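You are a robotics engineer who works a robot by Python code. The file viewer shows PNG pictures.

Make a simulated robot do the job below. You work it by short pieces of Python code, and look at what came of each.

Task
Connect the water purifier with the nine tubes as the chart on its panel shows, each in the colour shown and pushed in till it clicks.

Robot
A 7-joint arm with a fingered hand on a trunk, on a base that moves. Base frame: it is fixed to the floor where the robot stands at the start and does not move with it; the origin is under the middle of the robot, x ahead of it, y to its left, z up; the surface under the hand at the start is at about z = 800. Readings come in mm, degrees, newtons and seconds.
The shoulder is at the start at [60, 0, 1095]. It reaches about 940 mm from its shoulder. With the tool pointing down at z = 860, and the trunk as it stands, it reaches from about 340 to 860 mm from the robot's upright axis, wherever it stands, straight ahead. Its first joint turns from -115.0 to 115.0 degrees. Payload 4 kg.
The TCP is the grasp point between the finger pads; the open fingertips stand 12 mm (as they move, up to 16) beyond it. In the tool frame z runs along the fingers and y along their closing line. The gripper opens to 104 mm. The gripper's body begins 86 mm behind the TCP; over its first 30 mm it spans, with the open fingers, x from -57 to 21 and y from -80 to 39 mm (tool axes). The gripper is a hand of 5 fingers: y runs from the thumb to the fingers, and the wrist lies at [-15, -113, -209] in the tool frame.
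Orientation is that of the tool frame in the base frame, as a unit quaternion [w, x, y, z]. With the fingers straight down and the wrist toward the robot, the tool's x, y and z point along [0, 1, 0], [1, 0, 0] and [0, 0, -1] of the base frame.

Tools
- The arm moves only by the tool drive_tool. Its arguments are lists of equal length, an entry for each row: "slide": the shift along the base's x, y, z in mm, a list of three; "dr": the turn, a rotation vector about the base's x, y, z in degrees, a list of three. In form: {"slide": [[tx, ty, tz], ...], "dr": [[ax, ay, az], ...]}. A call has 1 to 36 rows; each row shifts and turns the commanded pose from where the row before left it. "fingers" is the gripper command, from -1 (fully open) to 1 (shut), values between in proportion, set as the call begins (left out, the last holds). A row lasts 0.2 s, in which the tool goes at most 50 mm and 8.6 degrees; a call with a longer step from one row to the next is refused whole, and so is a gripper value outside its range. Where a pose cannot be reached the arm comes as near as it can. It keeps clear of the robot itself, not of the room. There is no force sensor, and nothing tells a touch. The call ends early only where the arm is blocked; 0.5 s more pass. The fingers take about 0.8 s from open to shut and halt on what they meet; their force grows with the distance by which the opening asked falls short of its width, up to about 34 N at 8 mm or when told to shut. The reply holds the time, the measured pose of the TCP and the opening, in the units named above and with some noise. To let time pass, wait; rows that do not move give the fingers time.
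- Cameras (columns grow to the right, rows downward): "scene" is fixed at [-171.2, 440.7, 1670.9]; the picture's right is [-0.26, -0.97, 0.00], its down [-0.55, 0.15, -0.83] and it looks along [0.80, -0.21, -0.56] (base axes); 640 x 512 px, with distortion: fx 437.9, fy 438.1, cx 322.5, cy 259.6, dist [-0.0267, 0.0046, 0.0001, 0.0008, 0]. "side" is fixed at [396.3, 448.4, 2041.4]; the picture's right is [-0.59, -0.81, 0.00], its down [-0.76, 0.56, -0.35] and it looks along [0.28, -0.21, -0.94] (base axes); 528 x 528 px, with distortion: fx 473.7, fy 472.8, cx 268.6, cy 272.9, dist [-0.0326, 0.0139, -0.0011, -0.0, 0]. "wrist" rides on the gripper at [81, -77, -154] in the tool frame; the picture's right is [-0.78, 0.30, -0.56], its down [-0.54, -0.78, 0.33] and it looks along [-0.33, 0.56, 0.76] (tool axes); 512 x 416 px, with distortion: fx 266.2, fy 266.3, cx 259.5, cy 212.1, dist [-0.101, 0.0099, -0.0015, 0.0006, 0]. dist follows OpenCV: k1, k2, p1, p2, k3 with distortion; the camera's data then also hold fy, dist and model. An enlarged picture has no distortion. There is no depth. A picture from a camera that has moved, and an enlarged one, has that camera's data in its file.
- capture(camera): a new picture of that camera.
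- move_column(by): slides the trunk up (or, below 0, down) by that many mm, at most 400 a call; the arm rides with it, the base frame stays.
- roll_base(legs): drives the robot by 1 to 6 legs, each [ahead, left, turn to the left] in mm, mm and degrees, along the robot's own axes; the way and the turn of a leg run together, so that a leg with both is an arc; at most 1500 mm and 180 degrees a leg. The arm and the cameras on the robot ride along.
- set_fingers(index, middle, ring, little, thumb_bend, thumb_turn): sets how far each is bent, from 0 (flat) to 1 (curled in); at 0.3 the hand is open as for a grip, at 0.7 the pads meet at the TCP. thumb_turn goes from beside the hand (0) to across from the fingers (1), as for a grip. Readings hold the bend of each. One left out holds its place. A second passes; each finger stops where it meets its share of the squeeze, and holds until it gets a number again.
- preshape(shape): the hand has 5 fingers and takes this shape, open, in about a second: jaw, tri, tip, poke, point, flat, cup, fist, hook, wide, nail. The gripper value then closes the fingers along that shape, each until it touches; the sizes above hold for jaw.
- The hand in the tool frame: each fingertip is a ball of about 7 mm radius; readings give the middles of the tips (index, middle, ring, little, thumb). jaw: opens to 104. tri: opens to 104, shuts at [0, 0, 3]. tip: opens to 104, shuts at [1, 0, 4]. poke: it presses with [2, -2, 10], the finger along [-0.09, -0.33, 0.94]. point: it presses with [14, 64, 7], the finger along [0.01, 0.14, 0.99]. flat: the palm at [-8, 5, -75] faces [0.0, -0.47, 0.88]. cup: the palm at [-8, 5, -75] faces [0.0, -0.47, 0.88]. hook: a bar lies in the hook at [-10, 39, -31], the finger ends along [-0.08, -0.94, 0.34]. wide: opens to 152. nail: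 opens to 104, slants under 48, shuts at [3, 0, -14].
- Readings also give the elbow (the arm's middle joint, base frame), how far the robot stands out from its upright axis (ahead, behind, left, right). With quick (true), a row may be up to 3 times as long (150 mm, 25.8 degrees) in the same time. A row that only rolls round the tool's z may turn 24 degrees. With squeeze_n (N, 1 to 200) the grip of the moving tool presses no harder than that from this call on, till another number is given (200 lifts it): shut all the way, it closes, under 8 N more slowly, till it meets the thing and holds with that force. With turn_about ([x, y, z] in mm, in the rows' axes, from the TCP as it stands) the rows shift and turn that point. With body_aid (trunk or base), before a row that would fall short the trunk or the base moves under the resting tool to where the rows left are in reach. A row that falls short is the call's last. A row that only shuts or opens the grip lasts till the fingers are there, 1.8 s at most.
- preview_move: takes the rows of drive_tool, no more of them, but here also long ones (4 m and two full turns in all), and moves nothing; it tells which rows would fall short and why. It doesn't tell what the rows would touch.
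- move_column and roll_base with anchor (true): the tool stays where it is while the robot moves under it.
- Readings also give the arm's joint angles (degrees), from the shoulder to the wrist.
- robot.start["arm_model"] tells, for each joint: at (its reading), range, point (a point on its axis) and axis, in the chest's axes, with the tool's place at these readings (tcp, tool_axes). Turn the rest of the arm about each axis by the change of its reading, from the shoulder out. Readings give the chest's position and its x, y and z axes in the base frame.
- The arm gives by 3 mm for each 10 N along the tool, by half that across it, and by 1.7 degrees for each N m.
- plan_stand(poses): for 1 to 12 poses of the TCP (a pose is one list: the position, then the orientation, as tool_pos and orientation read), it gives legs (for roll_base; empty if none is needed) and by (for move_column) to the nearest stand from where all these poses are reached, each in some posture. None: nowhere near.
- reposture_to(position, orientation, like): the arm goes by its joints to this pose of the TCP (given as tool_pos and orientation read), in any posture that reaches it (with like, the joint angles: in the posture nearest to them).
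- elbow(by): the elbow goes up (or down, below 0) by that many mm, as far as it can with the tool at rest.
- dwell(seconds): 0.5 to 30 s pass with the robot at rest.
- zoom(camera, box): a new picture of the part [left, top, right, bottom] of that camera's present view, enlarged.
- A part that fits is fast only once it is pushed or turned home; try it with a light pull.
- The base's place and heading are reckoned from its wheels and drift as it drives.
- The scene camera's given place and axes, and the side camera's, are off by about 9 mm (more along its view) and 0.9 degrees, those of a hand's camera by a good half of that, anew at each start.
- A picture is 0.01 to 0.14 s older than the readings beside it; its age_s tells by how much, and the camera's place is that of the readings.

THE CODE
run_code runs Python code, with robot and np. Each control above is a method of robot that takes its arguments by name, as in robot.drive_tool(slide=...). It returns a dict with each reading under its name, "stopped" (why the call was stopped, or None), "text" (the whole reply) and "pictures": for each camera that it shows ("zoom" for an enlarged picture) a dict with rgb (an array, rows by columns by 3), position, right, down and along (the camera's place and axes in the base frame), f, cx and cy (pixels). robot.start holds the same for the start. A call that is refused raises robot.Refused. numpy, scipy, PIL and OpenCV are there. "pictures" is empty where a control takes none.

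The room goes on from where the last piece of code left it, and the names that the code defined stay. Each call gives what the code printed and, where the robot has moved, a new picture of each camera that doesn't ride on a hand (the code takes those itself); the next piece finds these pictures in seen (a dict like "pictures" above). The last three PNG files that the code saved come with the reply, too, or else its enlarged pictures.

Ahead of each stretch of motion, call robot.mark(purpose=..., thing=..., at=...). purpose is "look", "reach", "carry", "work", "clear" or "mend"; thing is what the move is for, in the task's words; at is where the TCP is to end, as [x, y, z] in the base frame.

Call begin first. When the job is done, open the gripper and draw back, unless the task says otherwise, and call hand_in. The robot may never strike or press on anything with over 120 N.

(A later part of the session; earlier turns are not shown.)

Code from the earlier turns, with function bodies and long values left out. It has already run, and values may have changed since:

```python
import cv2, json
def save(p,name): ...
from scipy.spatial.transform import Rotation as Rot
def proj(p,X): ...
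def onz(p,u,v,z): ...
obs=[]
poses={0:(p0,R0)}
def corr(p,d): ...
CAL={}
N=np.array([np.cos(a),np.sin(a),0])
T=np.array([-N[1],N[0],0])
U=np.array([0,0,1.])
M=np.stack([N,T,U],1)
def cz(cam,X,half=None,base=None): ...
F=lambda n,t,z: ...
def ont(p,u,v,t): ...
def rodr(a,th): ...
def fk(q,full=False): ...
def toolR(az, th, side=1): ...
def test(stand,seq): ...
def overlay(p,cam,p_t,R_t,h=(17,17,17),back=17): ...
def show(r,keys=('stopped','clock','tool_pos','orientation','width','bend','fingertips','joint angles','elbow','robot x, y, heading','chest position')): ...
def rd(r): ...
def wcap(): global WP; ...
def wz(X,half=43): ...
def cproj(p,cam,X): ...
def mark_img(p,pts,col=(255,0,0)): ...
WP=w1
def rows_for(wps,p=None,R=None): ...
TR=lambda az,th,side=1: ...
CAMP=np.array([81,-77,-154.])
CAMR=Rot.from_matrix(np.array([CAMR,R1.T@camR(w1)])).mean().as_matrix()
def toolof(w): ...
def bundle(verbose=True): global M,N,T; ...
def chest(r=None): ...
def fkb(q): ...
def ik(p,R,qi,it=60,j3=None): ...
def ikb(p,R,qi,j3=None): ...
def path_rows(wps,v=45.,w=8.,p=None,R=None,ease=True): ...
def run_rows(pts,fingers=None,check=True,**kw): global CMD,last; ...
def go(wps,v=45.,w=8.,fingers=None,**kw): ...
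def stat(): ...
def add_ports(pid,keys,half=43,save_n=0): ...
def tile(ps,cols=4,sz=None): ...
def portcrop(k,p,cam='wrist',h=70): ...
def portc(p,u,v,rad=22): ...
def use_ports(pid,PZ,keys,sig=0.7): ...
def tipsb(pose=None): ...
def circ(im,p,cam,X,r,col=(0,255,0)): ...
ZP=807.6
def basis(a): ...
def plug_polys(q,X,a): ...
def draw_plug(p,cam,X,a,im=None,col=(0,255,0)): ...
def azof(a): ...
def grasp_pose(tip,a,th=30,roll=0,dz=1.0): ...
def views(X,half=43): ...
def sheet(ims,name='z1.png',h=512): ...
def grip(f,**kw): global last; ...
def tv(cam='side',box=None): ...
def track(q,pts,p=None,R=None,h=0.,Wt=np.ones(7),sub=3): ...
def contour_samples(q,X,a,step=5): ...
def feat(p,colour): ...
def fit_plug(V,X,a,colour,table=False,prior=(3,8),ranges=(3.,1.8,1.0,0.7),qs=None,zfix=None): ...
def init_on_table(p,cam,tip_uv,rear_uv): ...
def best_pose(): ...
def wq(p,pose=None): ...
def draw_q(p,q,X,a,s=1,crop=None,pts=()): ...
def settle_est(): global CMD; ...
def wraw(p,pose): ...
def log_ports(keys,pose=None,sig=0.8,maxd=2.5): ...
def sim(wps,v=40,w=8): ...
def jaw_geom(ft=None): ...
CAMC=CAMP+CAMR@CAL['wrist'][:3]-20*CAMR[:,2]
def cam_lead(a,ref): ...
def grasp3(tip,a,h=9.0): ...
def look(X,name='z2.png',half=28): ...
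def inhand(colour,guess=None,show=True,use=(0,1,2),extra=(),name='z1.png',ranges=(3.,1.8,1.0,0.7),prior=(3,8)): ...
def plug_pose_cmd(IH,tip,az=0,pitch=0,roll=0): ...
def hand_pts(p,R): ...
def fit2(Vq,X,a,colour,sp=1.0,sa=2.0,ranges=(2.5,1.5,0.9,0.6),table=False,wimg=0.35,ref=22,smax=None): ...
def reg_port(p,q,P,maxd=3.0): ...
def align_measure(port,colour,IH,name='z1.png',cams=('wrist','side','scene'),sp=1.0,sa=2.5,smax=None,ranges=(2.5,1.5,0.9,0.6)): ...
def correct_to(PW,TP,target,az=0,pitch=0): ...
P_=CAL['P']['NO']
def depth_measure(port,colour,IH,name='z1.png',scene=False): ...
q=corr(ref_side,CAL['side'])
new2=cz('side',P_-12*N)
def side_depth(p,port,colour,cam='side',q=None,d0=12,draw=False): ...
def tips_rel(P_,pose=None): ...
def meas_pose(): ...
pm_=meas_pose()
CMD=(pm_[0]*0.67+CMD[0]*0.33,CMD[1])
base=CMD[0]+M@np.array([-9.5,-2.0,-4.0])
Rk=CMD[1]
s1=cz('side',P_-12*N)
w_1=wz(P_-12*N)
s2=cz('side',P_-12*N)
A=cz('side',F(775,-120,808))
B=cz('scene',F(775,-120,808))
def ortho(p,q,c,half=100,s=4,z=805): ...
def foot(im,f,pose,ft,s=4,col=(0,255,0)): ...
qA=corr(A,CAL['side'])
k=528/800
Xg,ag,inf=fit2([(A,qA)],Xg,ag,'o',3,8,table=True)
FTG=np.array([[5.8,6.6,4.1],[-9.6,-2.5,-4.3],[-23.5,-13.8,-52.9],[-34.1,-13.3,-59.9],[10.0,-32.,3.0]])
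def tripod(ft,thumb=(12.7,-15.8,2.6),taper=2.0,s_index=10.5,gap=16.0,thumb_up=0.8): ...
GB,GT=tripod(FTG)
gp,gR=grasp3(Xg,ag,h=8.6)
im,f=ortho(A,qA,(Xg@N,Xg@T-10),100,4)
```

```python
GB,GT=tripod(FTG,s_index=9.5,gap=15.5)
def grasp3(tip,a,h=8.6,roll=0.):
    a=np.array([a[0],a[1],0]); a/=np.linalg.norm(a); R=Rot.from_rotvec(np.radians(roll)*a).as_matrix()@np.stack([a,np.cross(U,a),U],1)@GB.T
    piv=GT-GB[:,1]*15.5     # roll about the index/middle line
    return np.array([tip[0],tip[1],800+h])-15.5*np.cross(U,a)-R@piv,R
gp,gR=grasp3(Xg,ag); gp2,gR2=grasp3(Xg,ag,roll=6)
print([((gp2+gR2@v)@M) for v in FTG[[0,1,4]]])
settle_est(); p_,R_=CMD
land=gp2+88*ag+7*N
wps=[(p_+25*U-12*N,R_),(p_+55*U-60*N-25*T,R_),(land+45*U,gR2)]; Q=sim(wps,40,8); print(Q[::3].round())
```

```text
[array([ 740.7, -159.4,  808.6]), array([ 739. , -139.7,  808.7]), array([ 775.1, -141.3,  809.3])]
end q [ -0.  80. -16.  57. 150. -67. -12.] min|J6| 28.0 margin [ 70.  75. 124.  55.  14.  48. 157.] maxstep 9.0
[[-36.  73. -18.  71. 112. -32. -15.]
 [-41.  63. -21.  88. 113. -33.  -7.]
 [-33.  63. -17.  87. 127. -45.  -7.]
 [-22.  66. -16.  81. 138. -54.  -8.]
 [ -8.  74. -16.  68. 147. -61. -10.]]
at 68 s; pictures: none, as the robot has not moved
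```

```python
robot.mark(purpose='clear',thing='orange tube in MAINS OUT',at=[float(v) for v in wps[1][0]])
pts=path_rows(wps,40,8); run_rows(pts[:3],squeeze_n=25)
robot.mark(purpose='reach',thing='orange tube, second end',at=[float(v) for v in gp])
run_rows(pts[3:])
last=robot.set_fingers(index=0.70,middle=0.748,thumb_bend=0.53); stat(); print(last['fingertips']); settle_est()
def table_fit(X,a,colour,side=True):
    pz=wz(X-22*a); Vq=[(pz,wq(pz,CMD))]
    X2,a2,inf=fit2(Vq,X,a,colour,2.5,5,table=True,ranges=(3.5,2,1,.6)); print('plug',X2@M,'az %.1f'%azof(a2),inf,'was',X@M,'%.1f'%azof(a))
    return X2,a2,draw_q(*Vq[0],X2,a2)
X2,a2,im=table_fit(Xg,ag,'o'); s3=cz('side',CAL['P']['NO']-12*N); print(side_depth(s3,'NO','o')[:3]); s4=cz('scene',CAL['P']['NO']-12*N)
sheet([im,WP['rgb'],draw_q(s3,corr(s3,CAL['side']),None,None,6,(P_-12*N,45)),draw_q(s4,corr(s4,CAL['scene']),None,None,6,(P_-12*N,45))],h=450)
```

```text
t 73.2 cmd [ 760.4 -237.3  854.3] read [ 759.5 -236.9  852.6] cam [ 761.8 -235.7  853.4] dR read/cam [-0.1 -0.2  0.1] [-0.1 -0.1 -0. ]
 w 22.9 tips [6.4, 6.5, 4.5] [7.8, -31.0, 3.2] q [3.0, 79.2, -8.9, 57.8, 142.5, -68.3, -8.5]
[[6.4, 6.5, 4.5], [-11.4, -0.7, -3.1], [-23.5, -13.8, -52.9], [-34.1, -13.3, -59.9], [7.8, -31.0, 3.2]]
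plug [ 757.1 -181.7  807.6] az -83.6 [(121, 138)] was [ 759.1 -181.9  807.6] -82.9
(array([13.5, -0.6, -0.1]), 0.2, [(37, 39)])
at 73 s; pictures: scene, side
```

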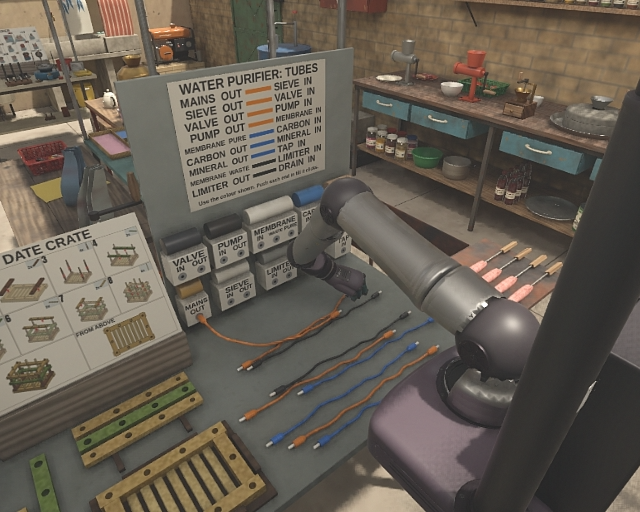

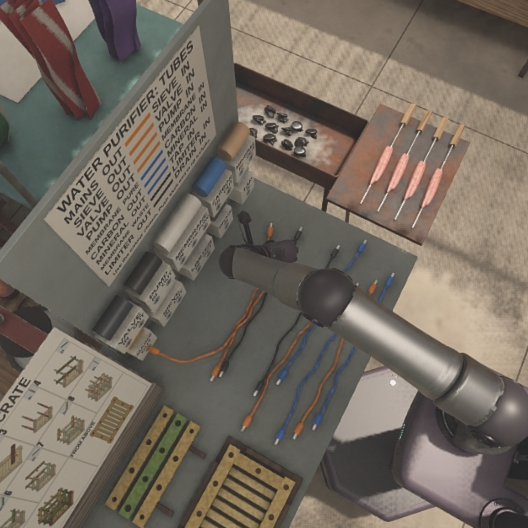

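```python
def sheet(ims,name='z1.png',h=512):
    ims=[cv2.resize(np.asarray(i),(int(i.shape[1]*h/i.shape[0]),h),interpolation=cv2.INTER_CUBIC) for i in ims]; im=np.hstack(ims)
    if im.shape[1]>1900: im=cv2.resize(im,(1900,int(h*1900/im.shape[1])),interpolation=cv2.INTER_AREA)
    save(im,name)
pid=max(poses)+1; poses[pid]=CMD; out=[]
for k,col in (('K1R','k'),('K2R','k'),('O3R','o'),('B1R','b'),('B2R','b'),('O4R','o'),('B3R','b')):
    X=CAL['P'][k].copy(); a=-T.copy(); u,v=proj(wq(WP,CMD),X-20*a)
    if not(25<u<487 and 25<v<391): continue
    p=wraw(wz(X-20*a),CMD); q=corr(p,CAL['wrist']); Xw,aw,inf=fit2([(p,q)],X,a,col,3,8,table=True,ranges=(4,2.5,1.5,1))
    print(k,Xw@M,X@M,round(azof(aw)),inf); out.append(draw_q(p,q,Xw,aw,1,(Xw-20*aw,150)))
    if inf[0][0]>0.8*inf[0][1]: obs.append(('wrist',p,k,*proj(q,Xw),2.0,pid))
sheet(out,h=300); sheet([im,WP['rgb'],draw_q(s3,corr(s3,CAL['side']),None,None,6,(P_-12*N,45)),draw_q(s4,corr(s4,CAL['scene']),None,None,6,(P_-12*N,45))],'z2.png',h=420)
```

```text
K1R [ 746.9 -335.   807.6] [ 748.2 -334.6  808.2] -85 [(115, 121)]
K2R [ 626.8 -335.2  807.6] [ 628.2 -335.   808.2] -91 [(95, 106)]
O3R [ 602.8 -243.7  807.6] [ 602.8 -243.7  808.3] -90 [(0, 121)]
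B1R [ 565.6 -387.6  807.7] [ 567.2 -387.7  808.3] -94 [(83, 88)]
B2R [ 530.2 -257.7  807.6] [ 532.1 -257.3  808.2] -90 [(50, 103)]
O4R [ 487.9 -290.7  807.6] [ 489.6 -289.8  808.2] -90 [(92, 92)]
B3R [ 455.1 -333.1  807.6] [ 456.7 -332.8  808.4] -91 [(79, 84)]
at 73 s; pictures: z1.png, z2.png
```

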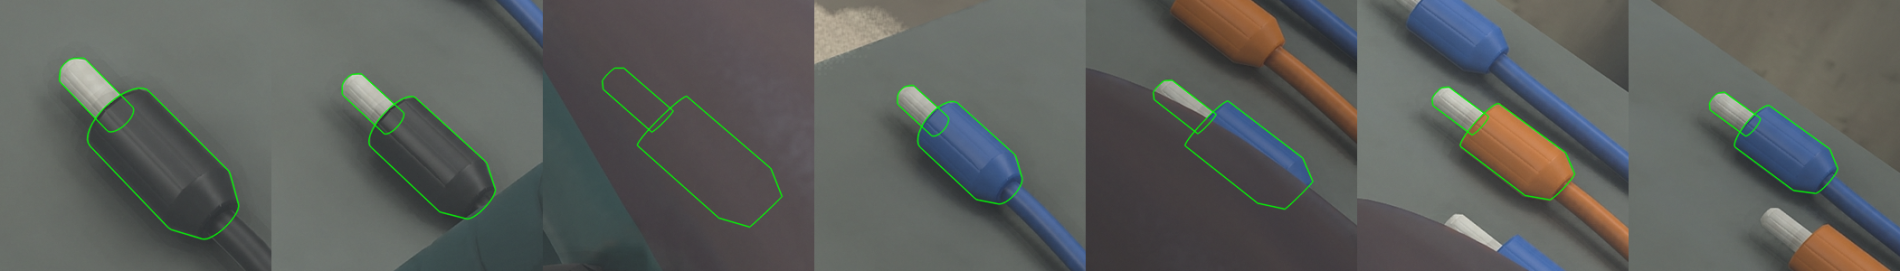

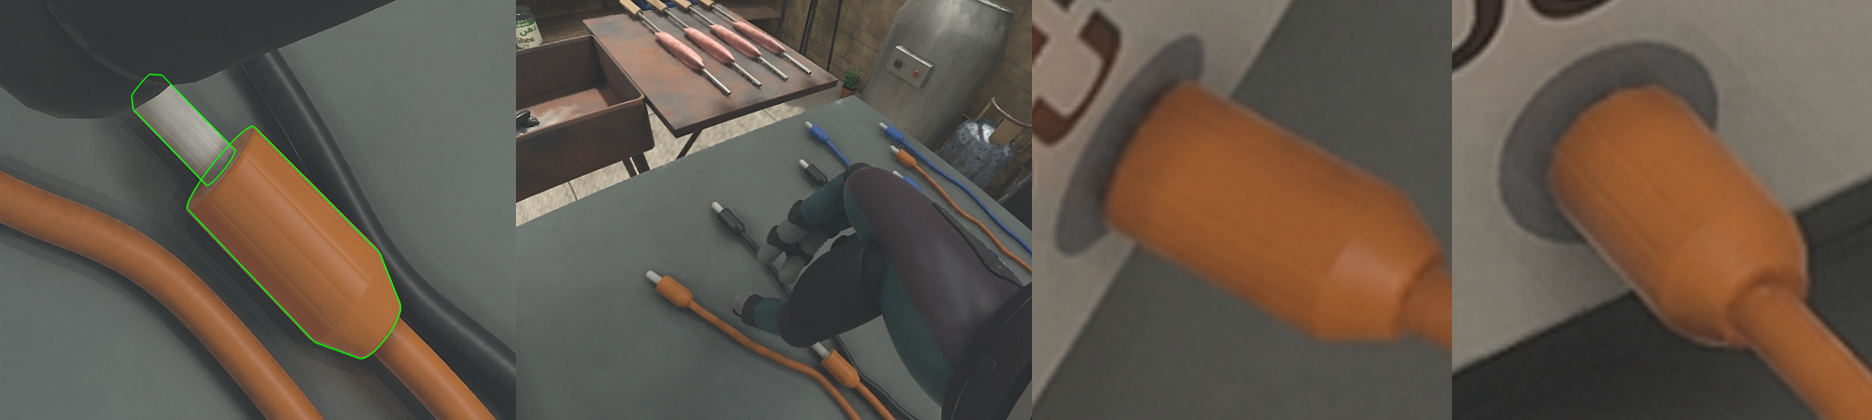

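```python
bundle(False); print(CAL['g'],CAL['wrist'],CAL['dp'][pid]); CAMC=CAMP+CAMR@CAL['wrist'][:3]-20*CAMR[:,2]
X2,a2,im=table_fit(X2,a2,'o')
FTn=np.array(last['fingertips']); GB,GT=tripod(FTn,thumb=(11.5,-15.8,2.6),taper=0,s_index=9.5,gap=15.5); print(GB*100,[(v-GT)@GB for v in FTn[[0,1,4]]])
gp,gR=grasp3(X2,a2); gp2,gR2=grasp3(X2,a2,roll=5); print([((gp2+gR2@v)@M) for v in FTn[[0,1,4]]])
lf=np.cross(U,a2)
go([(gp2+88*a2+8*lf+12*U,gR2),(gp2+84*a2+7*lf+.3*U,gR2)],v=18)
run_rows([(gp2+d*a2+l*lf+.3*U,gR2) for d,l in ((72,4),(58,0.5),(44,-0.5),(30,-0.5),(16,0),(5,0))]+[(gp,gR)]); stat(); print(last['fingertips'])
look(X2-25*a2)
```

```text
[  25.1  918.7 1015.4  875.2  808.6] [ 1.8 -1.2  2.7  0.1  0.3 -0.3] [ 0.1  0.1  0.  -0.   0.   0. ]
plug [ 757.3 -181.1  807.6] az -83.6 [(121, 138)] was [ 757.2 -181.2  807.6] -83.6
[[ 86.2  37.   34.7]
 [ 34.9 -92.9  12.4]
 [ 36.8   1.4 -93. ]] [array([-24.6, -15.5,   0. ]), array([-45.3, -15.5,   0. ]), array([-36.9,  19.8,  -2.9])]
[array([ 739.2, -158.3,  808.6]), array([ 736.9, -137.8,  808.6]), array([ 773.1, -142.1,  808.8])]
t 76.6 cmd [ 741.7 -148.6  809.8] read [ 740.6 -150.4  812.3] cam [ 741.6 -149.2  812.8] dR read/cam [-0.1 -0.4 -0.2] [-0.2 -0.4 -0.2]
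 w 23.3 tips [6.4, 6.5, 4.5] [12.3, -30.7, 2.8] q [2.5, 85.9, 4.0, 49.8, 140.6, -82.5, -3.1]
[[6.4, 6.5, 4.5], [-11.4, -0.7, -3.1], [-23.5, -13.8, -52.9], [-34.1, -13.3, -59.9], [12.3, -30.7, 2.8]]
at 77 s; pictures: scene, side, z2.png
```

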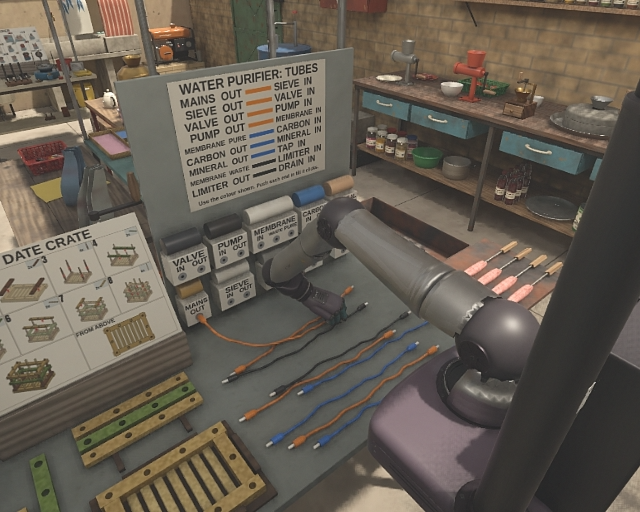

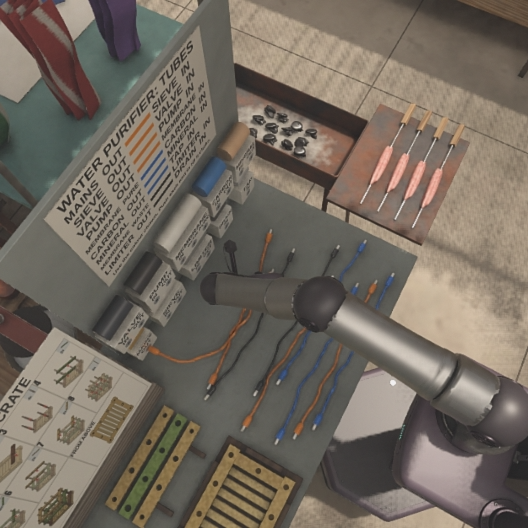

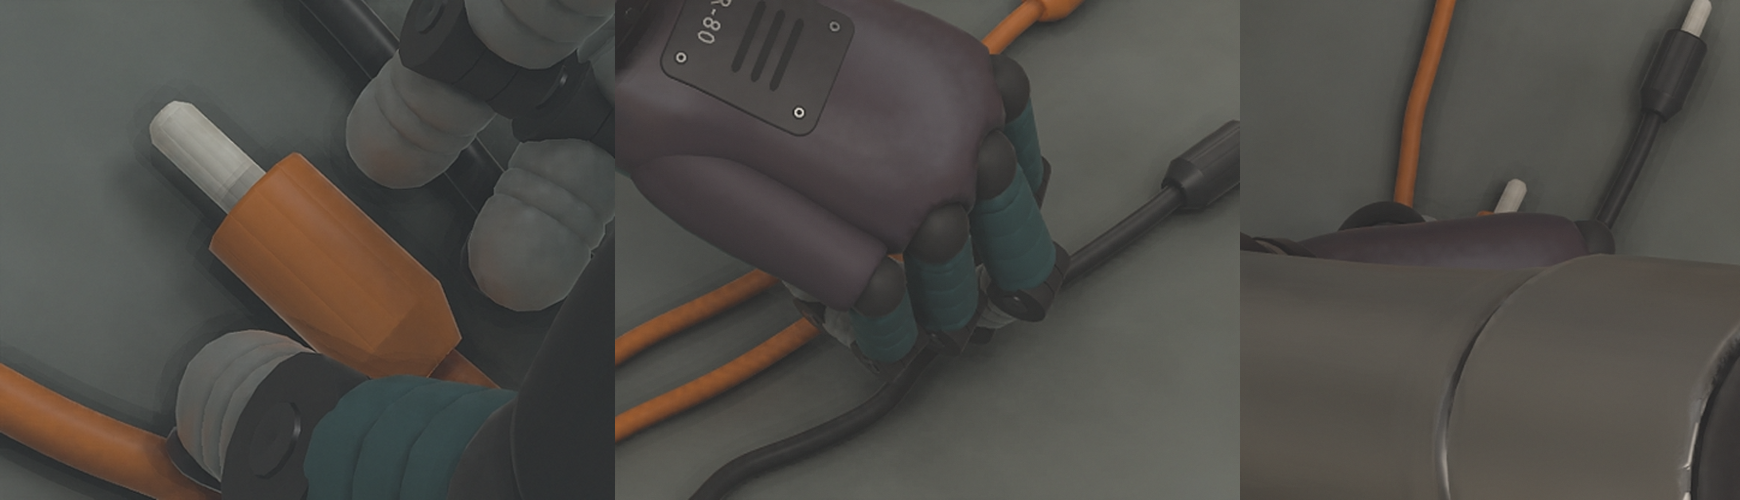

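```python
last=robot.set_fingers(thumb_bend=0.8); stat(); print(last['fingertips'])
P_=CAL['P']['SI']
robot.mark(purpose='carry',thing='orange tube, second end to SIEVE IN',at=[float(v) for v in P_-15*N])
go([(CMD[0]+[0,0,35]+4*lf,CMD[1])],v=14); stat(); print(last['fingertips'])
def inhand(colour,guess,cams=('wrist','side','scene'),name='z1.png',sp=2.0,sa=6,ranges=(4,2.5,1.5,.9,.6),show=True):
    pt,Rt=best_pose(); X=pt+Rt@guess[0]; a=Rt@guess[1]; Vq=[]
    for cam in cams:
        if cam=='wrist': p=wz(X-18*a); Vq.append((p,wq(p,(pt,Rt))))
        else: p=cz(cam,X-18*a); Vq.append((p,corr(p,CAL[cam])))
    Xh,ah,inf=fit2(Vq,X,a,colour,sp,sa,ranges=ranges)
    tt=Rt.T@(Xh-pt); at=Rt.T@ah; ft=np.array(last['fingertips'])
    up=GB[:,2]-at*(at@GB[:,2]); up/=np.linalg.norm(up); Bm=np.stack([at,np.cross(up,at),up],1)
    print('tip',Xh@M,'az %.1f pitch %.1f'%(azof(ah),np.degrees(np.arcsin(ah[2]))),'| tool tip',tt,'axis',at*100,'cam lead %.1f'%cam_lead(at,tt-15.1*at),inf)
    print('   index',(ft[0]-tt)@Bm,'middle',(ft[1]-tt)@Bm,'thumb',(ft[4]-tt)@Bm)
    if show: sheet([draw_q(p,q,Xh,ah) if c=='wrist' else draw_q(p,q,Xh,ah,3,(Xh-18*ah,100)) for c,(p,q) in zip(cams,Vq)],name,h=500)
    return tt,at
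a_=np.array([.8,.43,.42]); a_/=np.linalg.norm(a_)
IH=inhand('o',(np.array([29.,8.5,18.]),a_))
```

```text
t 77.8 cmd [ 741.7 -148.6  809.8] read [ 739.6 -148.3  812.2] cam [ 742.3 -149.3  812. ] dR read/cam [-0.1  0.1  0.1] [-0.3  0.1 -0.1]
 w 8.0 tips [6.2, 17.7, 7.0] [10.6, -2.8, -1.5] q [2.4, 86.1, 4.1, 49.4, 140.6, -83.0, -3.5]
[[6.2, 17.7, 7.0], [-10.8, -1.1, -3.4], [-23.5, -13.8, -52.9], [-34.1, -13.3, -59.9], [10.6, -2.8, -1.5]]
t 80.2 cmd [ 745.7 -148.1  844.8] read [ 744.7 -149.1  844.2] cam [ 746.  -148.5  844.5] dR read/cam [-0.2  0.   0.2] [-0.2  0.  -0.1]
 w 1.0 tips [6.6, 13.2, 5.5] [12.0, 10.2, -9.2] q [2.0, 82.0, 2.9, 52.0, 142.0, -83.8, -4.8]
[[6.6, 13.2, 5.5], [-9.3, -9.3, -10.6], [-23.5, -13.8, -52.9], [-34.1, -13.3, -59.9], [12.0, 10.2, -9.2]]
tip [ 752.4 -182.6  838.9] az -89.2 pitch -3.3 | tool tip [29.   8.5 18. ] axis [79.9 43.  42. ] cam lead -38.2 [(0, 138), (1, 51), (0, 46)]
   index [-21.1 -14.9   3.2] middle [-50.3  -2.9   8.1] thumb [-24.3 -10.6  18.2]
at 80 s; pictures: scene, side, z1.png
```

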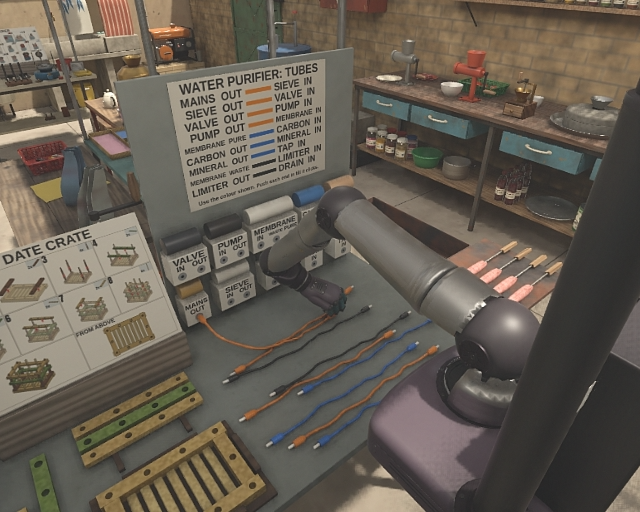

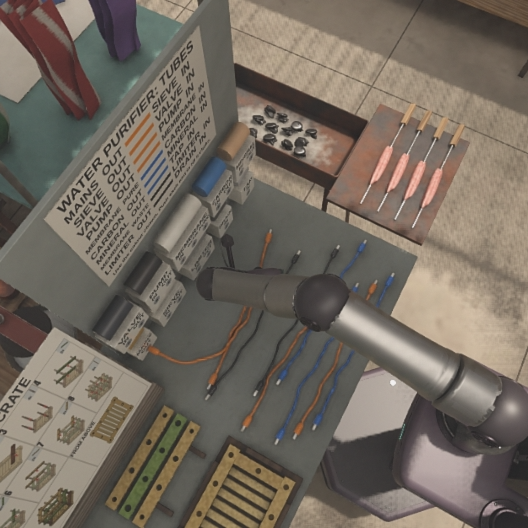

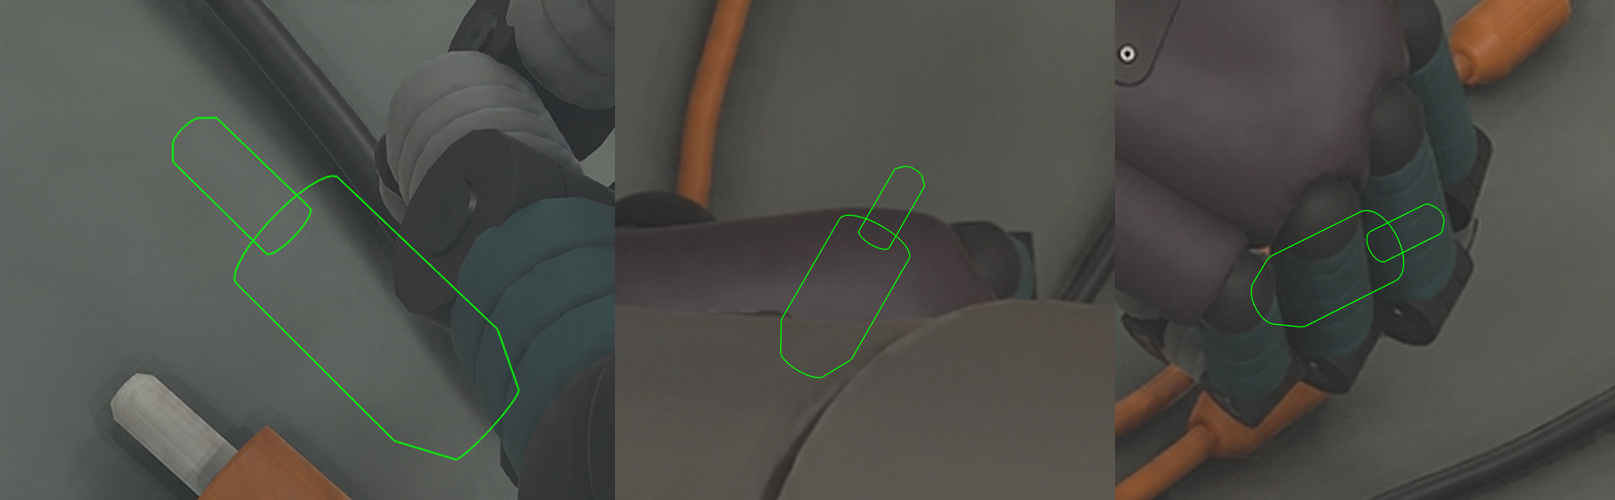

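```python
robot.mark(purpose='mend',thing='orange tube, second end',at=[float(v) for v in gp])
last=robot.set_fingers(thumb_bend=0.53,index=0.70,middle=0.74); stat(); print(last['bend'],last['fingertips']); settle_est()
pz=wz(F(765,-165,808),70); qz=wq(pz,CMD); im,f=ortho(pz,qz,(765,-165),70,5)
sheet([pz['rgb'],im],h=700)
```

```text
t 81.3 cmd [ 745.7 -148.1  844.8] read [ 744.4 -148.8  844.7] cam [ 745.7 -148.2  845. ] dR read/cam [-0.2  0.   0.2] [-0.2  0.1 -0.1]
 w 23.4 tips [6.7, 6.9, 3.8] [7.8, -30.4, 2.7] q [1.9, 81.9, 2.9, 52.1, 142.1, -83.7, -4.7]
[0.69, 0.74, 0.94, 0.96, 0.55, 0.96] [[6.7, 6.9, 3.8], [-9.4, -0.6, -4.2], [-23.5, -13.8, -52.9], [-34.1, -13.3, -59.9], [7.8, -30.4, 2.7]]
at 81 s; pictures: scene, side, z1.png
```

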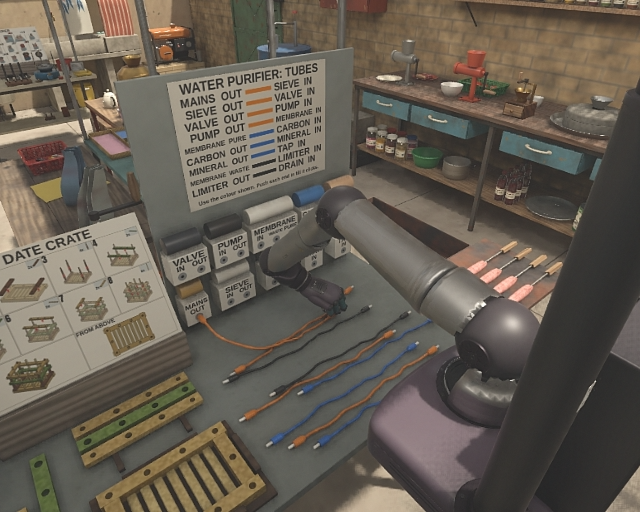

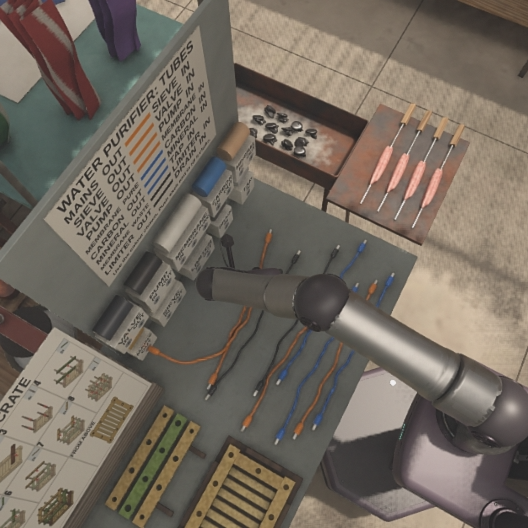

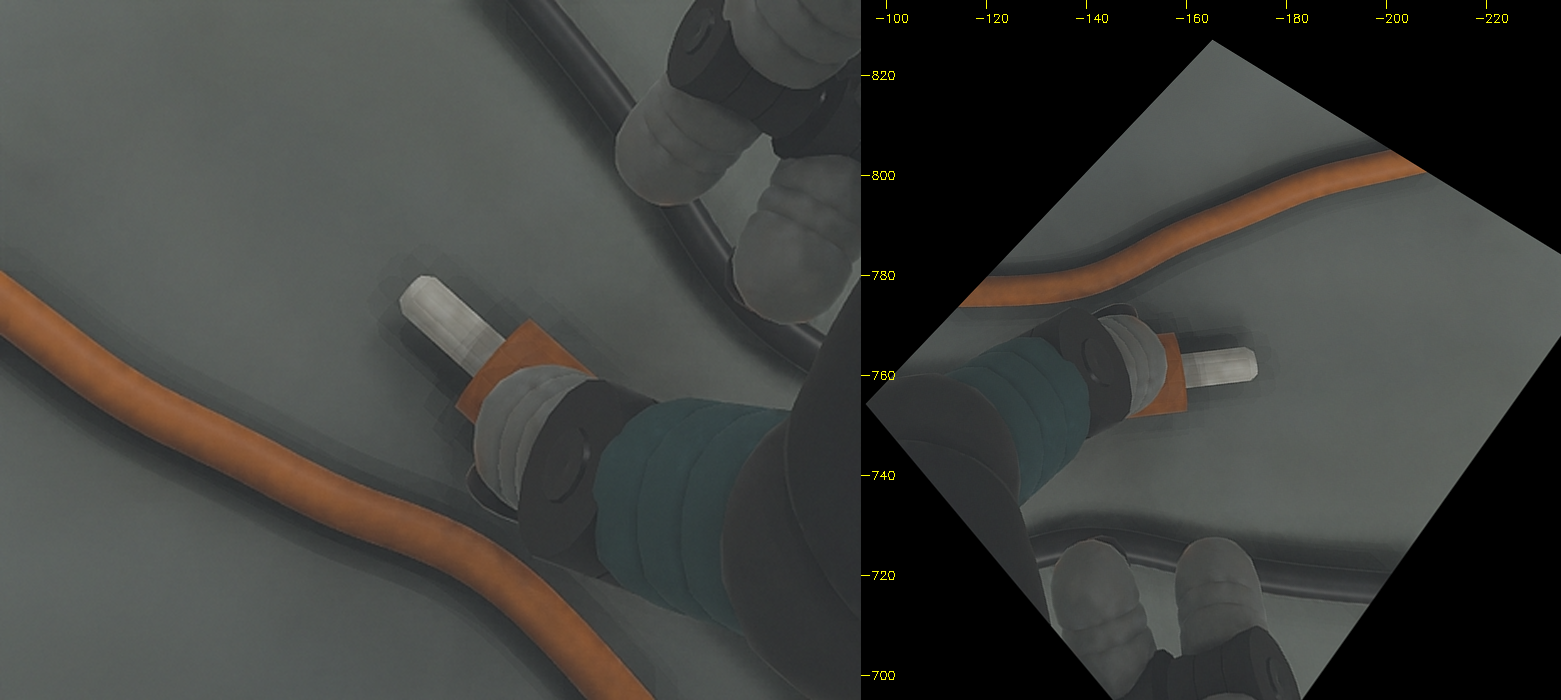

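```python
k=416/700
Xg,ag=init_on_table(pz,'wrist',(412*k,290*k),(500*k,367*k)); Xg=onz(qz,412*k,290*k,ZP); r_=onz(qz,500*k,367*k,ZP); ag=(Xg-r_)/np.linalg.norm(Xg-r_)
X2,a2,inf=fit2([(pz,qz)],Xg,ag,'o',2,5,table=True); print(X2@M,azof(a2),inf,Xg@M,azof(ag))
def jaw_pose(tip,a,ft,th,hI=8.3,hM=8.8,hT=9.2,s_index=9.5,gap=15.5,yaw=0.):
    """tool pose with index, middle and thumb point th at given heights; index beside the sleeve"""
    I,Mi=np.array(ft[0]),np.array(ft[1]); A_=np.array([Mi-I,np.array(th)-I]); b=np.array([hM-hI,hT-hI])
    u0=np.linalg.lstsq(A_,b,rcond=None)[0]; nn=np.cross(*A_); nn/=np.linalg.norm(nn); nn*=-np.sign(nn[2]); up=u0+nn*np.sqrt(1-u0@u0)
    l=I-Mi; l=l-up*(l@up); l/=np.linalg.norm(l); l=np.cos(np.radians(yaw))*l+np.sin(np.radians(yaw))*np.cross(up,l); Bm=np.stack([l,np.cross(up,l),up],1)
    a=np.array([a[0],a[1],0]); a/=np.linalg.norm(a); lf=np.cross(U,a); R=np.stack([a,lf,U],1)@Bm.T
    Iw=np.array([tip[0],tip[1],800+hI])-a*(15.1+s_index)-lf*gap
    return (Iw-R@I,R),Bm
FTn=np.array(last['fingertips']); THC=np.array([8.5,-16,2.6])
(gp,gR),GB=jaw_pose(X2,a2,FTn,THC); (gp2,gR2),_=jaw_pose(X2,a2,FTn,FTn[4],hI=8.6,hM=9.1,hT=10.5)
print(GB*100,[((gp+gR@v)@M) for v in FTn[[0,1,4]]],[((gp2+gR2@v)@M) for v in FTn[[0,1,4]]])
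lf=np.cross(U,a2)
go([(gp2+46*a2+14*U,gR2),(gp2+44*a2,gR2)],v=18,squeeze_n=14)
run_rows([(gp2+d*a2,gR2) for d in (32,19,7)]+[(gp,gR)]); stat(); print(last['fingertips']); tips_rel(X2,meas_pose())
look(X2-25*a2)
```

```text
[ 763.5 -173.1  807.6] -83.66376839867652 [(56, 103)] [ 763.6 -172.6  807.6] -82.69606931636595
[[ 83.7  36.9  40.4]
 [ 38.6 -92.2   4. ]
 [ 38.7  12.2 -91.4]] [array([ 745.4, -150.4,  808.3]), array([ 743.2, -131. ,  808.8]), array([ 778.3, -132.7,  808.2])] [array([ 745.4, -150.4,  808.6]), array([ 743.2, -131. ,  809.1]), array([ 778.2, -132.8,  810.5])]
t 84.2 cmd [ 747.7 -140.3  808.8] read [ 748.5 -141.4  811.1] cam [ 749.2 -140.6  810.9] dR read/cam [-0.3 -0.4 -0.1] [-0.2 -0.3 -0.3]
 w 22.7 tips [6.7, 6.9, 3.8] [10.1, -30.3, 1.8] q [1.0, 83.3, 3.4, 55.7, 138.7, -75.2, 2.3]
[[6.7, 6.9, 3.8], [-9.4, -0.6, -4.2], [-23.5, -13.8, -52.9], [-34.1, -13.3, -59.9], [10.1, -30.3, 1.8]]
index [-17.   22.1   2.9] middle [-19.1  41.4   3.3] thumb [16.8 38.1  4.8]
at 84 s; pictures: scene, side, z2.png
```

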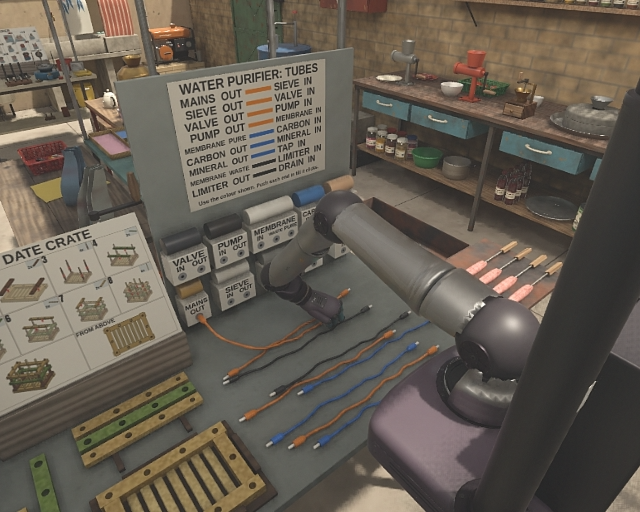

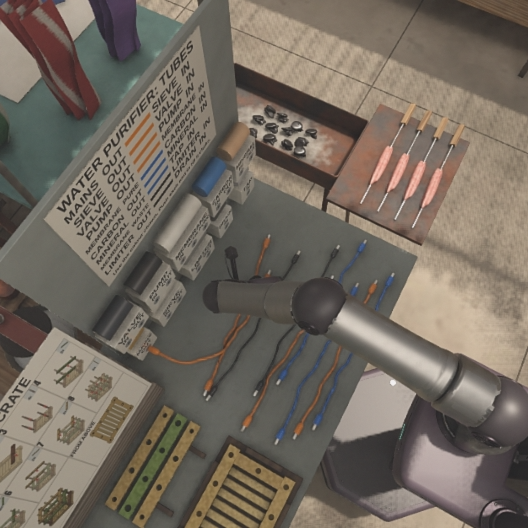

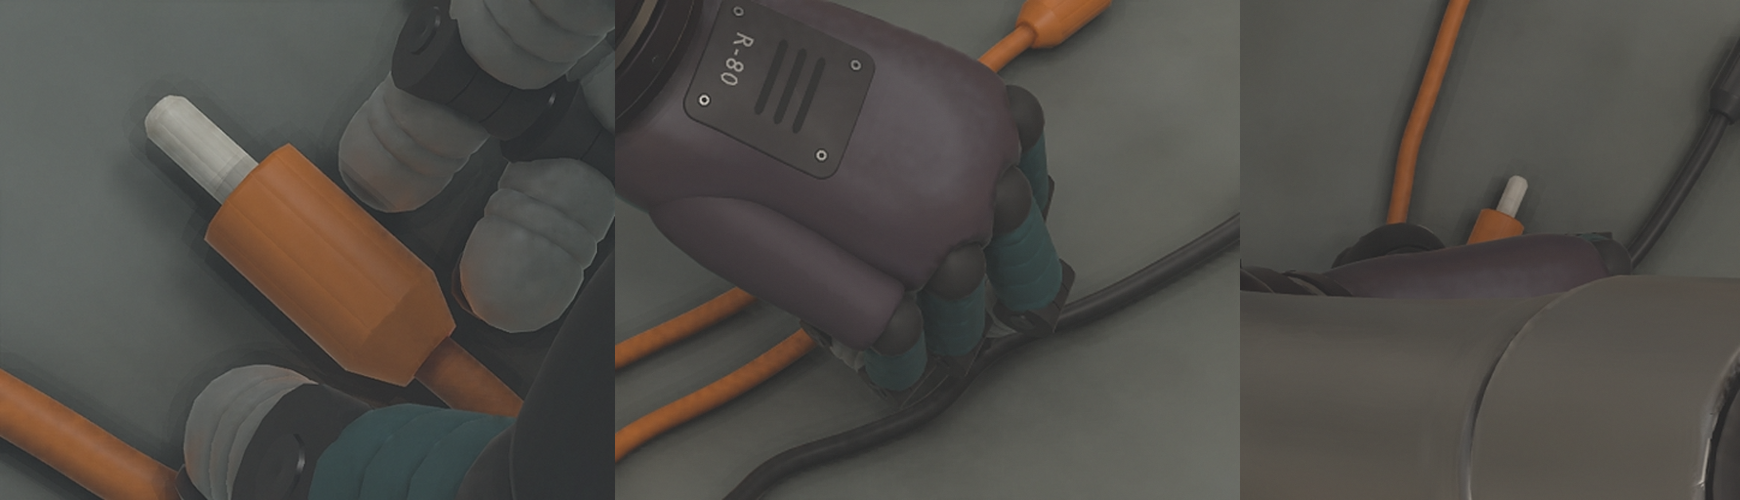

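```python
pm_=meas_pose(); pw=wz(X2-22*a2); ps_=cz('side',X2-22*a2); qw=wq(pw,pm_); qs_=corr(ps_,CAL['side'])
Xw,aw,inf=fit2([(pw,qw)],X2,a2,'o',4,4,wimg=1.0); print('wrist only',Xw@M,azof(aw),aw[2],inf)
Xb,ab,inf=fit2([(pw,qw),(ps_,qs_)],X2,a2,'o',4,4); print('both',Xb@M,azof(ab),ab[2],inf)
tips_rel(Xb,pm_)
pt_=wz(pm_[0]+pm_[1]@np.array(last['fingertips'][4]),60)
sheet([draw_q(pw,qw,Xb,ab),draw_q(ps_,qs_,Xb,ab,4,(Xb,60)),pt_['rgb']],h=520)
```

```text
wrist only [ 763.1 -173.3  806.9] -83.48933552228831 0.0020193968557575917 [(142, 142)]
both [ 763.7 -173.   808.3] -83.53146590617628 0.0007331301899099819 [(141, 141), (29, 50)]
index [-17.2  21.9   2.2] middle [-19.2  41.3   2.6] thumb [16.6 37.9  4. ]
at 84 s; pictures: z1.png
```

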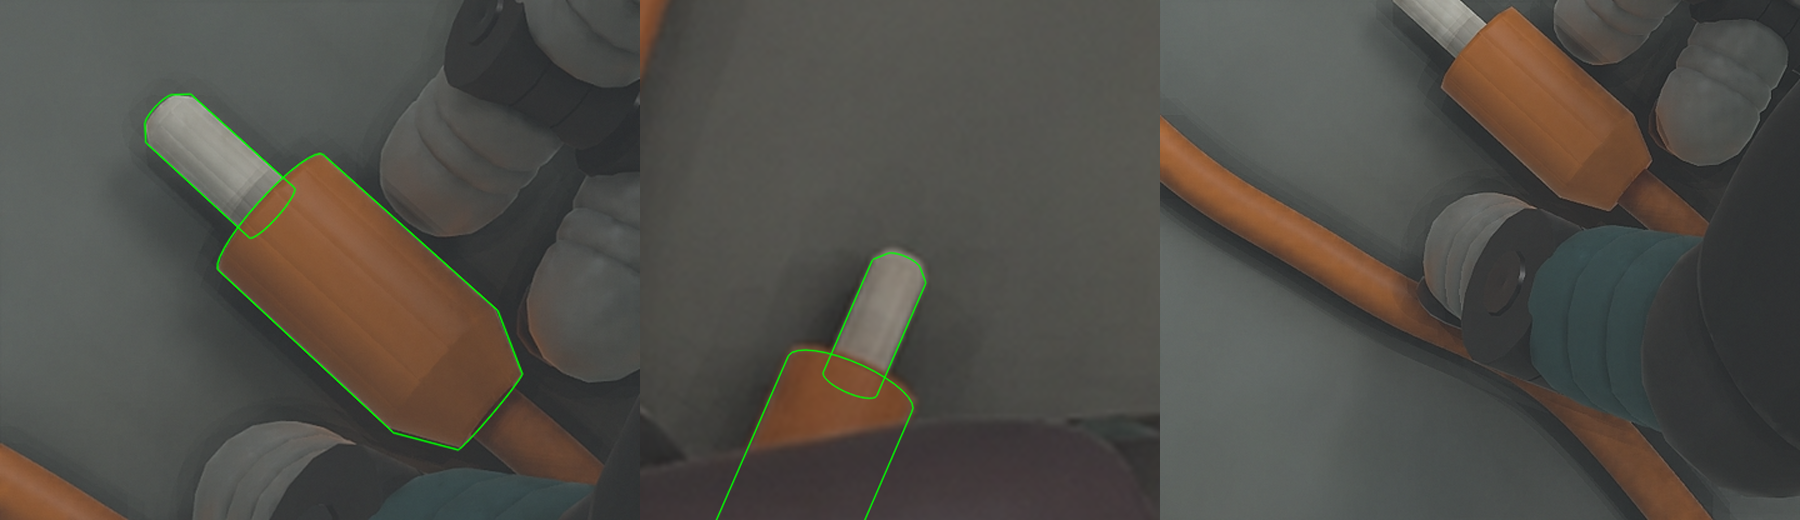

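```python
last=robot.set_fingers(thumb_bend=0.61); stat(); print(last['fingertips']); pm_=meas_pose(); tips_rel(Xb,pm_)
pt_=wz(Xb-28*ab,55); save(pt_,'z1.png')
```

```text
t 85.8 cmd [ 747.7 -140.3  808.8] read [ 748.5 -141.   810.9] cam [ 749.8 -140.5  810.7] dR read/cam [-0.2 -0.3 -0. ] [-0.3 -0.2 -0.2]
 w 14.3 tips [6.7, 6.9, 3.8] [6.6, -23.7, 2.9] q [1.0, 83.4, 3.4, 55.6, 138.7, -75.2, 2.2]
[[6.7, 6.9, 3.8], [-10.3, -0.9, -2.8], [-23.5, -13.8, -52.9], [-34.1, -13.3, -59.9], [6.6, -23.7, 2.9]]
index [-16.9  22.2   2. ] middle [-18.9  41.8   0.7] thumb [ 9.7 37.4  1.6]
at 86 s; pictures: scene, side, z1.png
```

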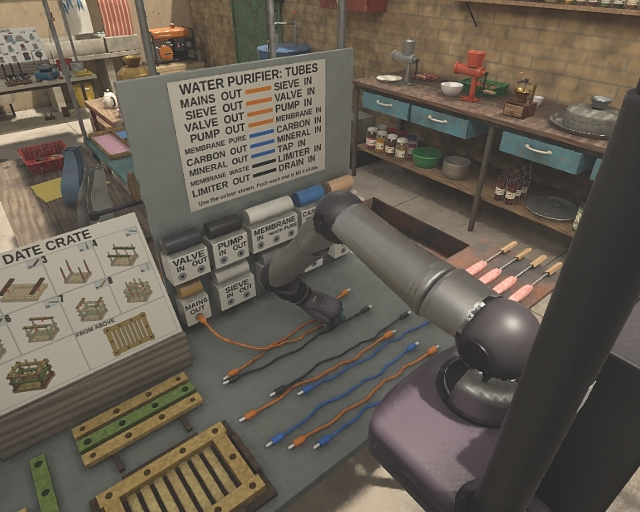

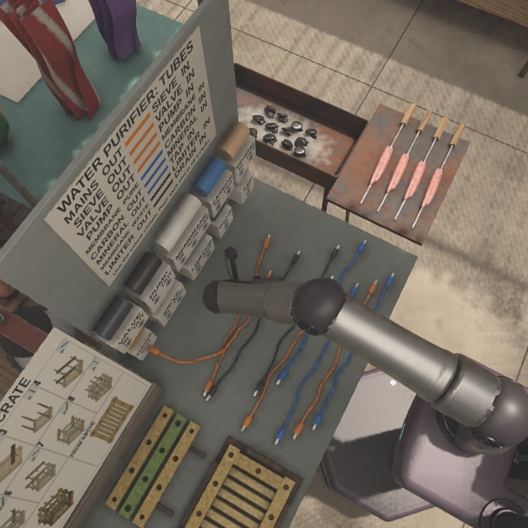

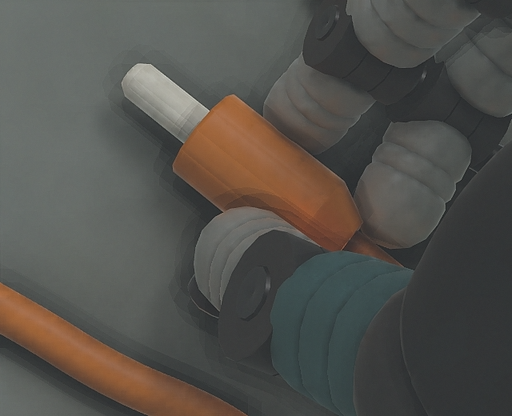

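```python
last=robot.set_fingers(thumb_bend=0.69); stat(); print(last['fingertips']); pm_=meas_pose(); tips_rel(Xb,pm_)
robot.mark(purpose='carry',thing='orange tube, second end to SIEVE IN',at=[float(v) for v in P_-15*N])
go([(CMD[0]+[0,0,35]+4*lf,CMD[1])],v=14); stat(); print(last['fingertips'])
IH=inhand('o',(np.array([29.,8.5,17.]),a_))
```

```text
t 87.1 cmd [ 747.7 -140.3  808.8] read [ 748.8 -140.3  810.4] cam [ 750.  -140.1  811.9] dR read/cam [-0.4 -0.3 -0.2] [-0.3 -0.3 -0.2]
 w 10.4 tips [5.2, 6.8, 4.2] [11.1, -18.2, 6.3] q [0.9, 83.3, 3.4, 55.7, 138.7, -75.2, 2.3]
[[5.2, 6.8, 4.2], [-10.5, -1.0, -3.1], [-23.5, -13.8, -52.9], [-34.1, -13.3, -59.9], [11.1, -18.2, 6.3]]
index [-17.1  23.8   1.4] middle [-18.7  42.8   1.3] thumb [ 7.8 30.4  0.9]
t 88.4 cmd [ 751.7 -139.9  843.8] read [ 751.6 -142.4  845. ] cam [ 752.3 -140.2  843.7] dR read/cam [ 0.   0.1 -0.2] [ 0.   0.1 -0.1]
 w 10.7 tips [5.8, 7.5, 3.9] [9.4, -16.6, 6.0] q [0.7, 78.7, 2.6, 58.5, 140.2, -76.5, 0.3]
[[5.8, 7.5, 3.9], [-10.5, -1.0, -3.1], [-23.5, -13.8, -52.9], [-34.1, -13.3, -59.9], [9.4, -16.6, 6.0]]
tip [ 762.5 -176.2  839.5] az -84.1 pitch -0.2 | tool tip [31.   7.6 19.2] axis [83.3 39.2 39. ] cam lead -29.3 [(103, 140), (28, 51), (2, 45)]
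   index [-27.  -11.2   3.7] middle [-46.7 -10.4   3.1] thumb [-32.7  12.5   2.2]
at 88 s; pictures: scene, side, z1.png
```

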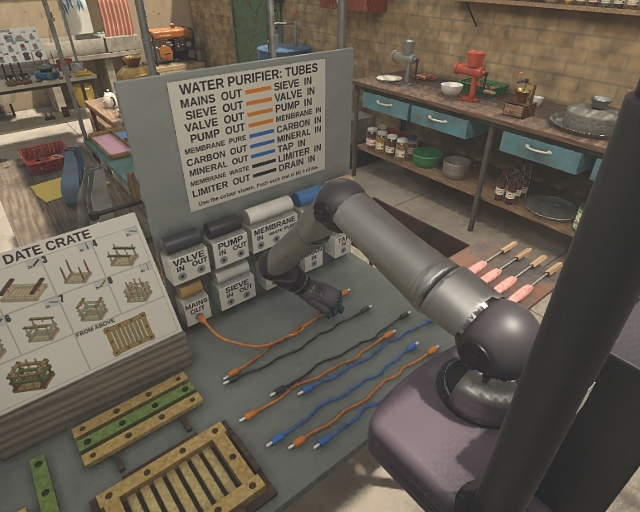

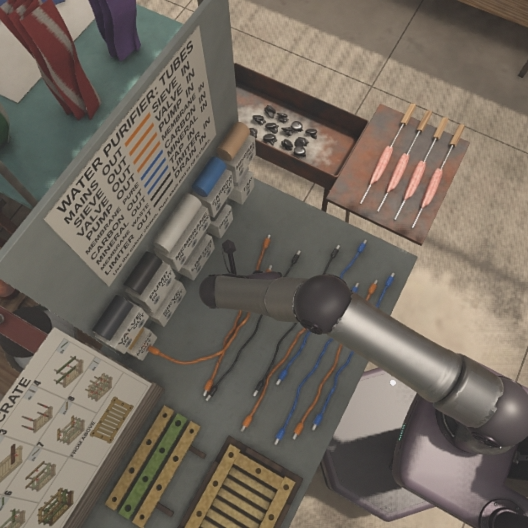

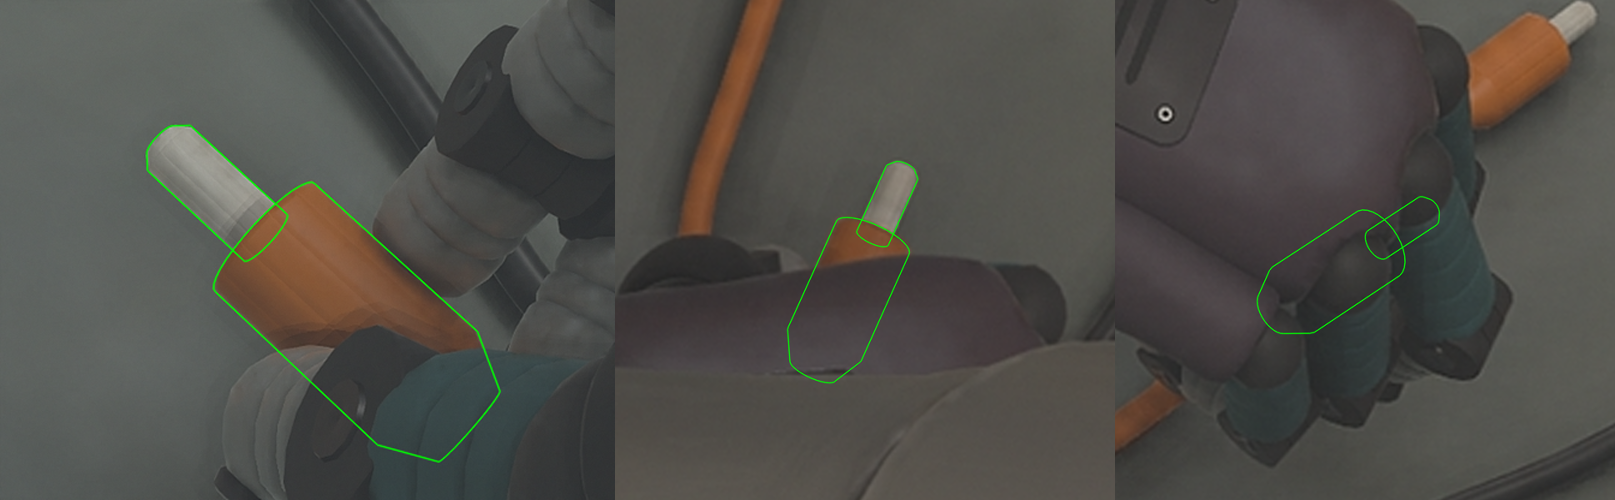

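```python
settle_est(); P_=CAL['P']['SI']
wps=[plug_pose_cmd(IH,F(790,-105,875),az=-62),plug_pose_cmd(IH,F(835,20,880),az=-22),plug_pose_cmd(IH,P_-42*N),plug_pose_cmd(IH,P_-12*N)]; Q=sim(wps,28,6)
print(hand_pts(*wps[0]),hand_pts(*wps[1]),hand_pts(*plug_pose_cmd(IH,P_+15*N)),sep='\n')
go(wps,v=28,w=6); stat(); print(last['fingertips'])
IHa,PW,TP=align_measure('SI','o',IH,cams=('wrist','side'),sp=1.3,sa=3)
```

```text
end q [-17.  68.   0.  77.  98. -36. -19.] min|J6| 36.0 margin [ 93.  77. 144.  57.  25.  39. 153.] maxstep 5.0
{'cam': array([ 833.,  -10., 1065.]), 'wrist': array([ 766.,   80., 1059.]), 'thumbbase': array([779., -24., 955.]), 'flange': array([757.,  14., 976.]), 'knuckle': array([732., -87., 945.])}
{'cam': array([ 807.,  120., 1070.]), 'wrist': array([ 698.,  146., 1064.]), 'thumbbase': array([774.,  75., 960.]), 'flange': array([734.,  90., 981.]), 'knuckle': array([779.,  -4., 950.])}
{'cam': array([ 870.,  165., 1065.]), 'wrist': array([ 759.,  148., 1060.]), 'thumbbase': array([857., 111., 955.]), 'flange': array([814., 110., 976.]), 'knuckle': array([891.,  40., 946.])}
t 92.3 cmd [870.4  75.8 879.8] read [869.6  75.8 881.5] cam [871.1  76.7 880.9] dR read/cam [ 0.3  0.  -0. ] [ 0.2 -0.1 -0.3]
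 w 2.9 tips [6.6, 7.6, 3.5] [7.1, -10.5, 2.9] q [-16.3, 67.5, 0.3, 77.5, 96.9, -36.3, -17.7]
[[6.6, 7.6, 3.5], [-9.4, -1.9, -3.0], [-23.5, -13.8, -52.9], [-34.1, -13.3, -59.9], [7.1, -10.5, 2.9]]
wrist port (array([1.2, 0. , 0.3]), np.float64(0.47)) | side port (array([-0.2, -0.1, -0. ]), np.float64(0.37)) | 
 tip-port (n,t,z) [-12.    0.3   1. ] az -0.1 pitch 0.0 predicted [-12.    0.3   1. ] [(0, 133), (0, 55)]
at 92 s; pictures: scene, side, z1.png
```

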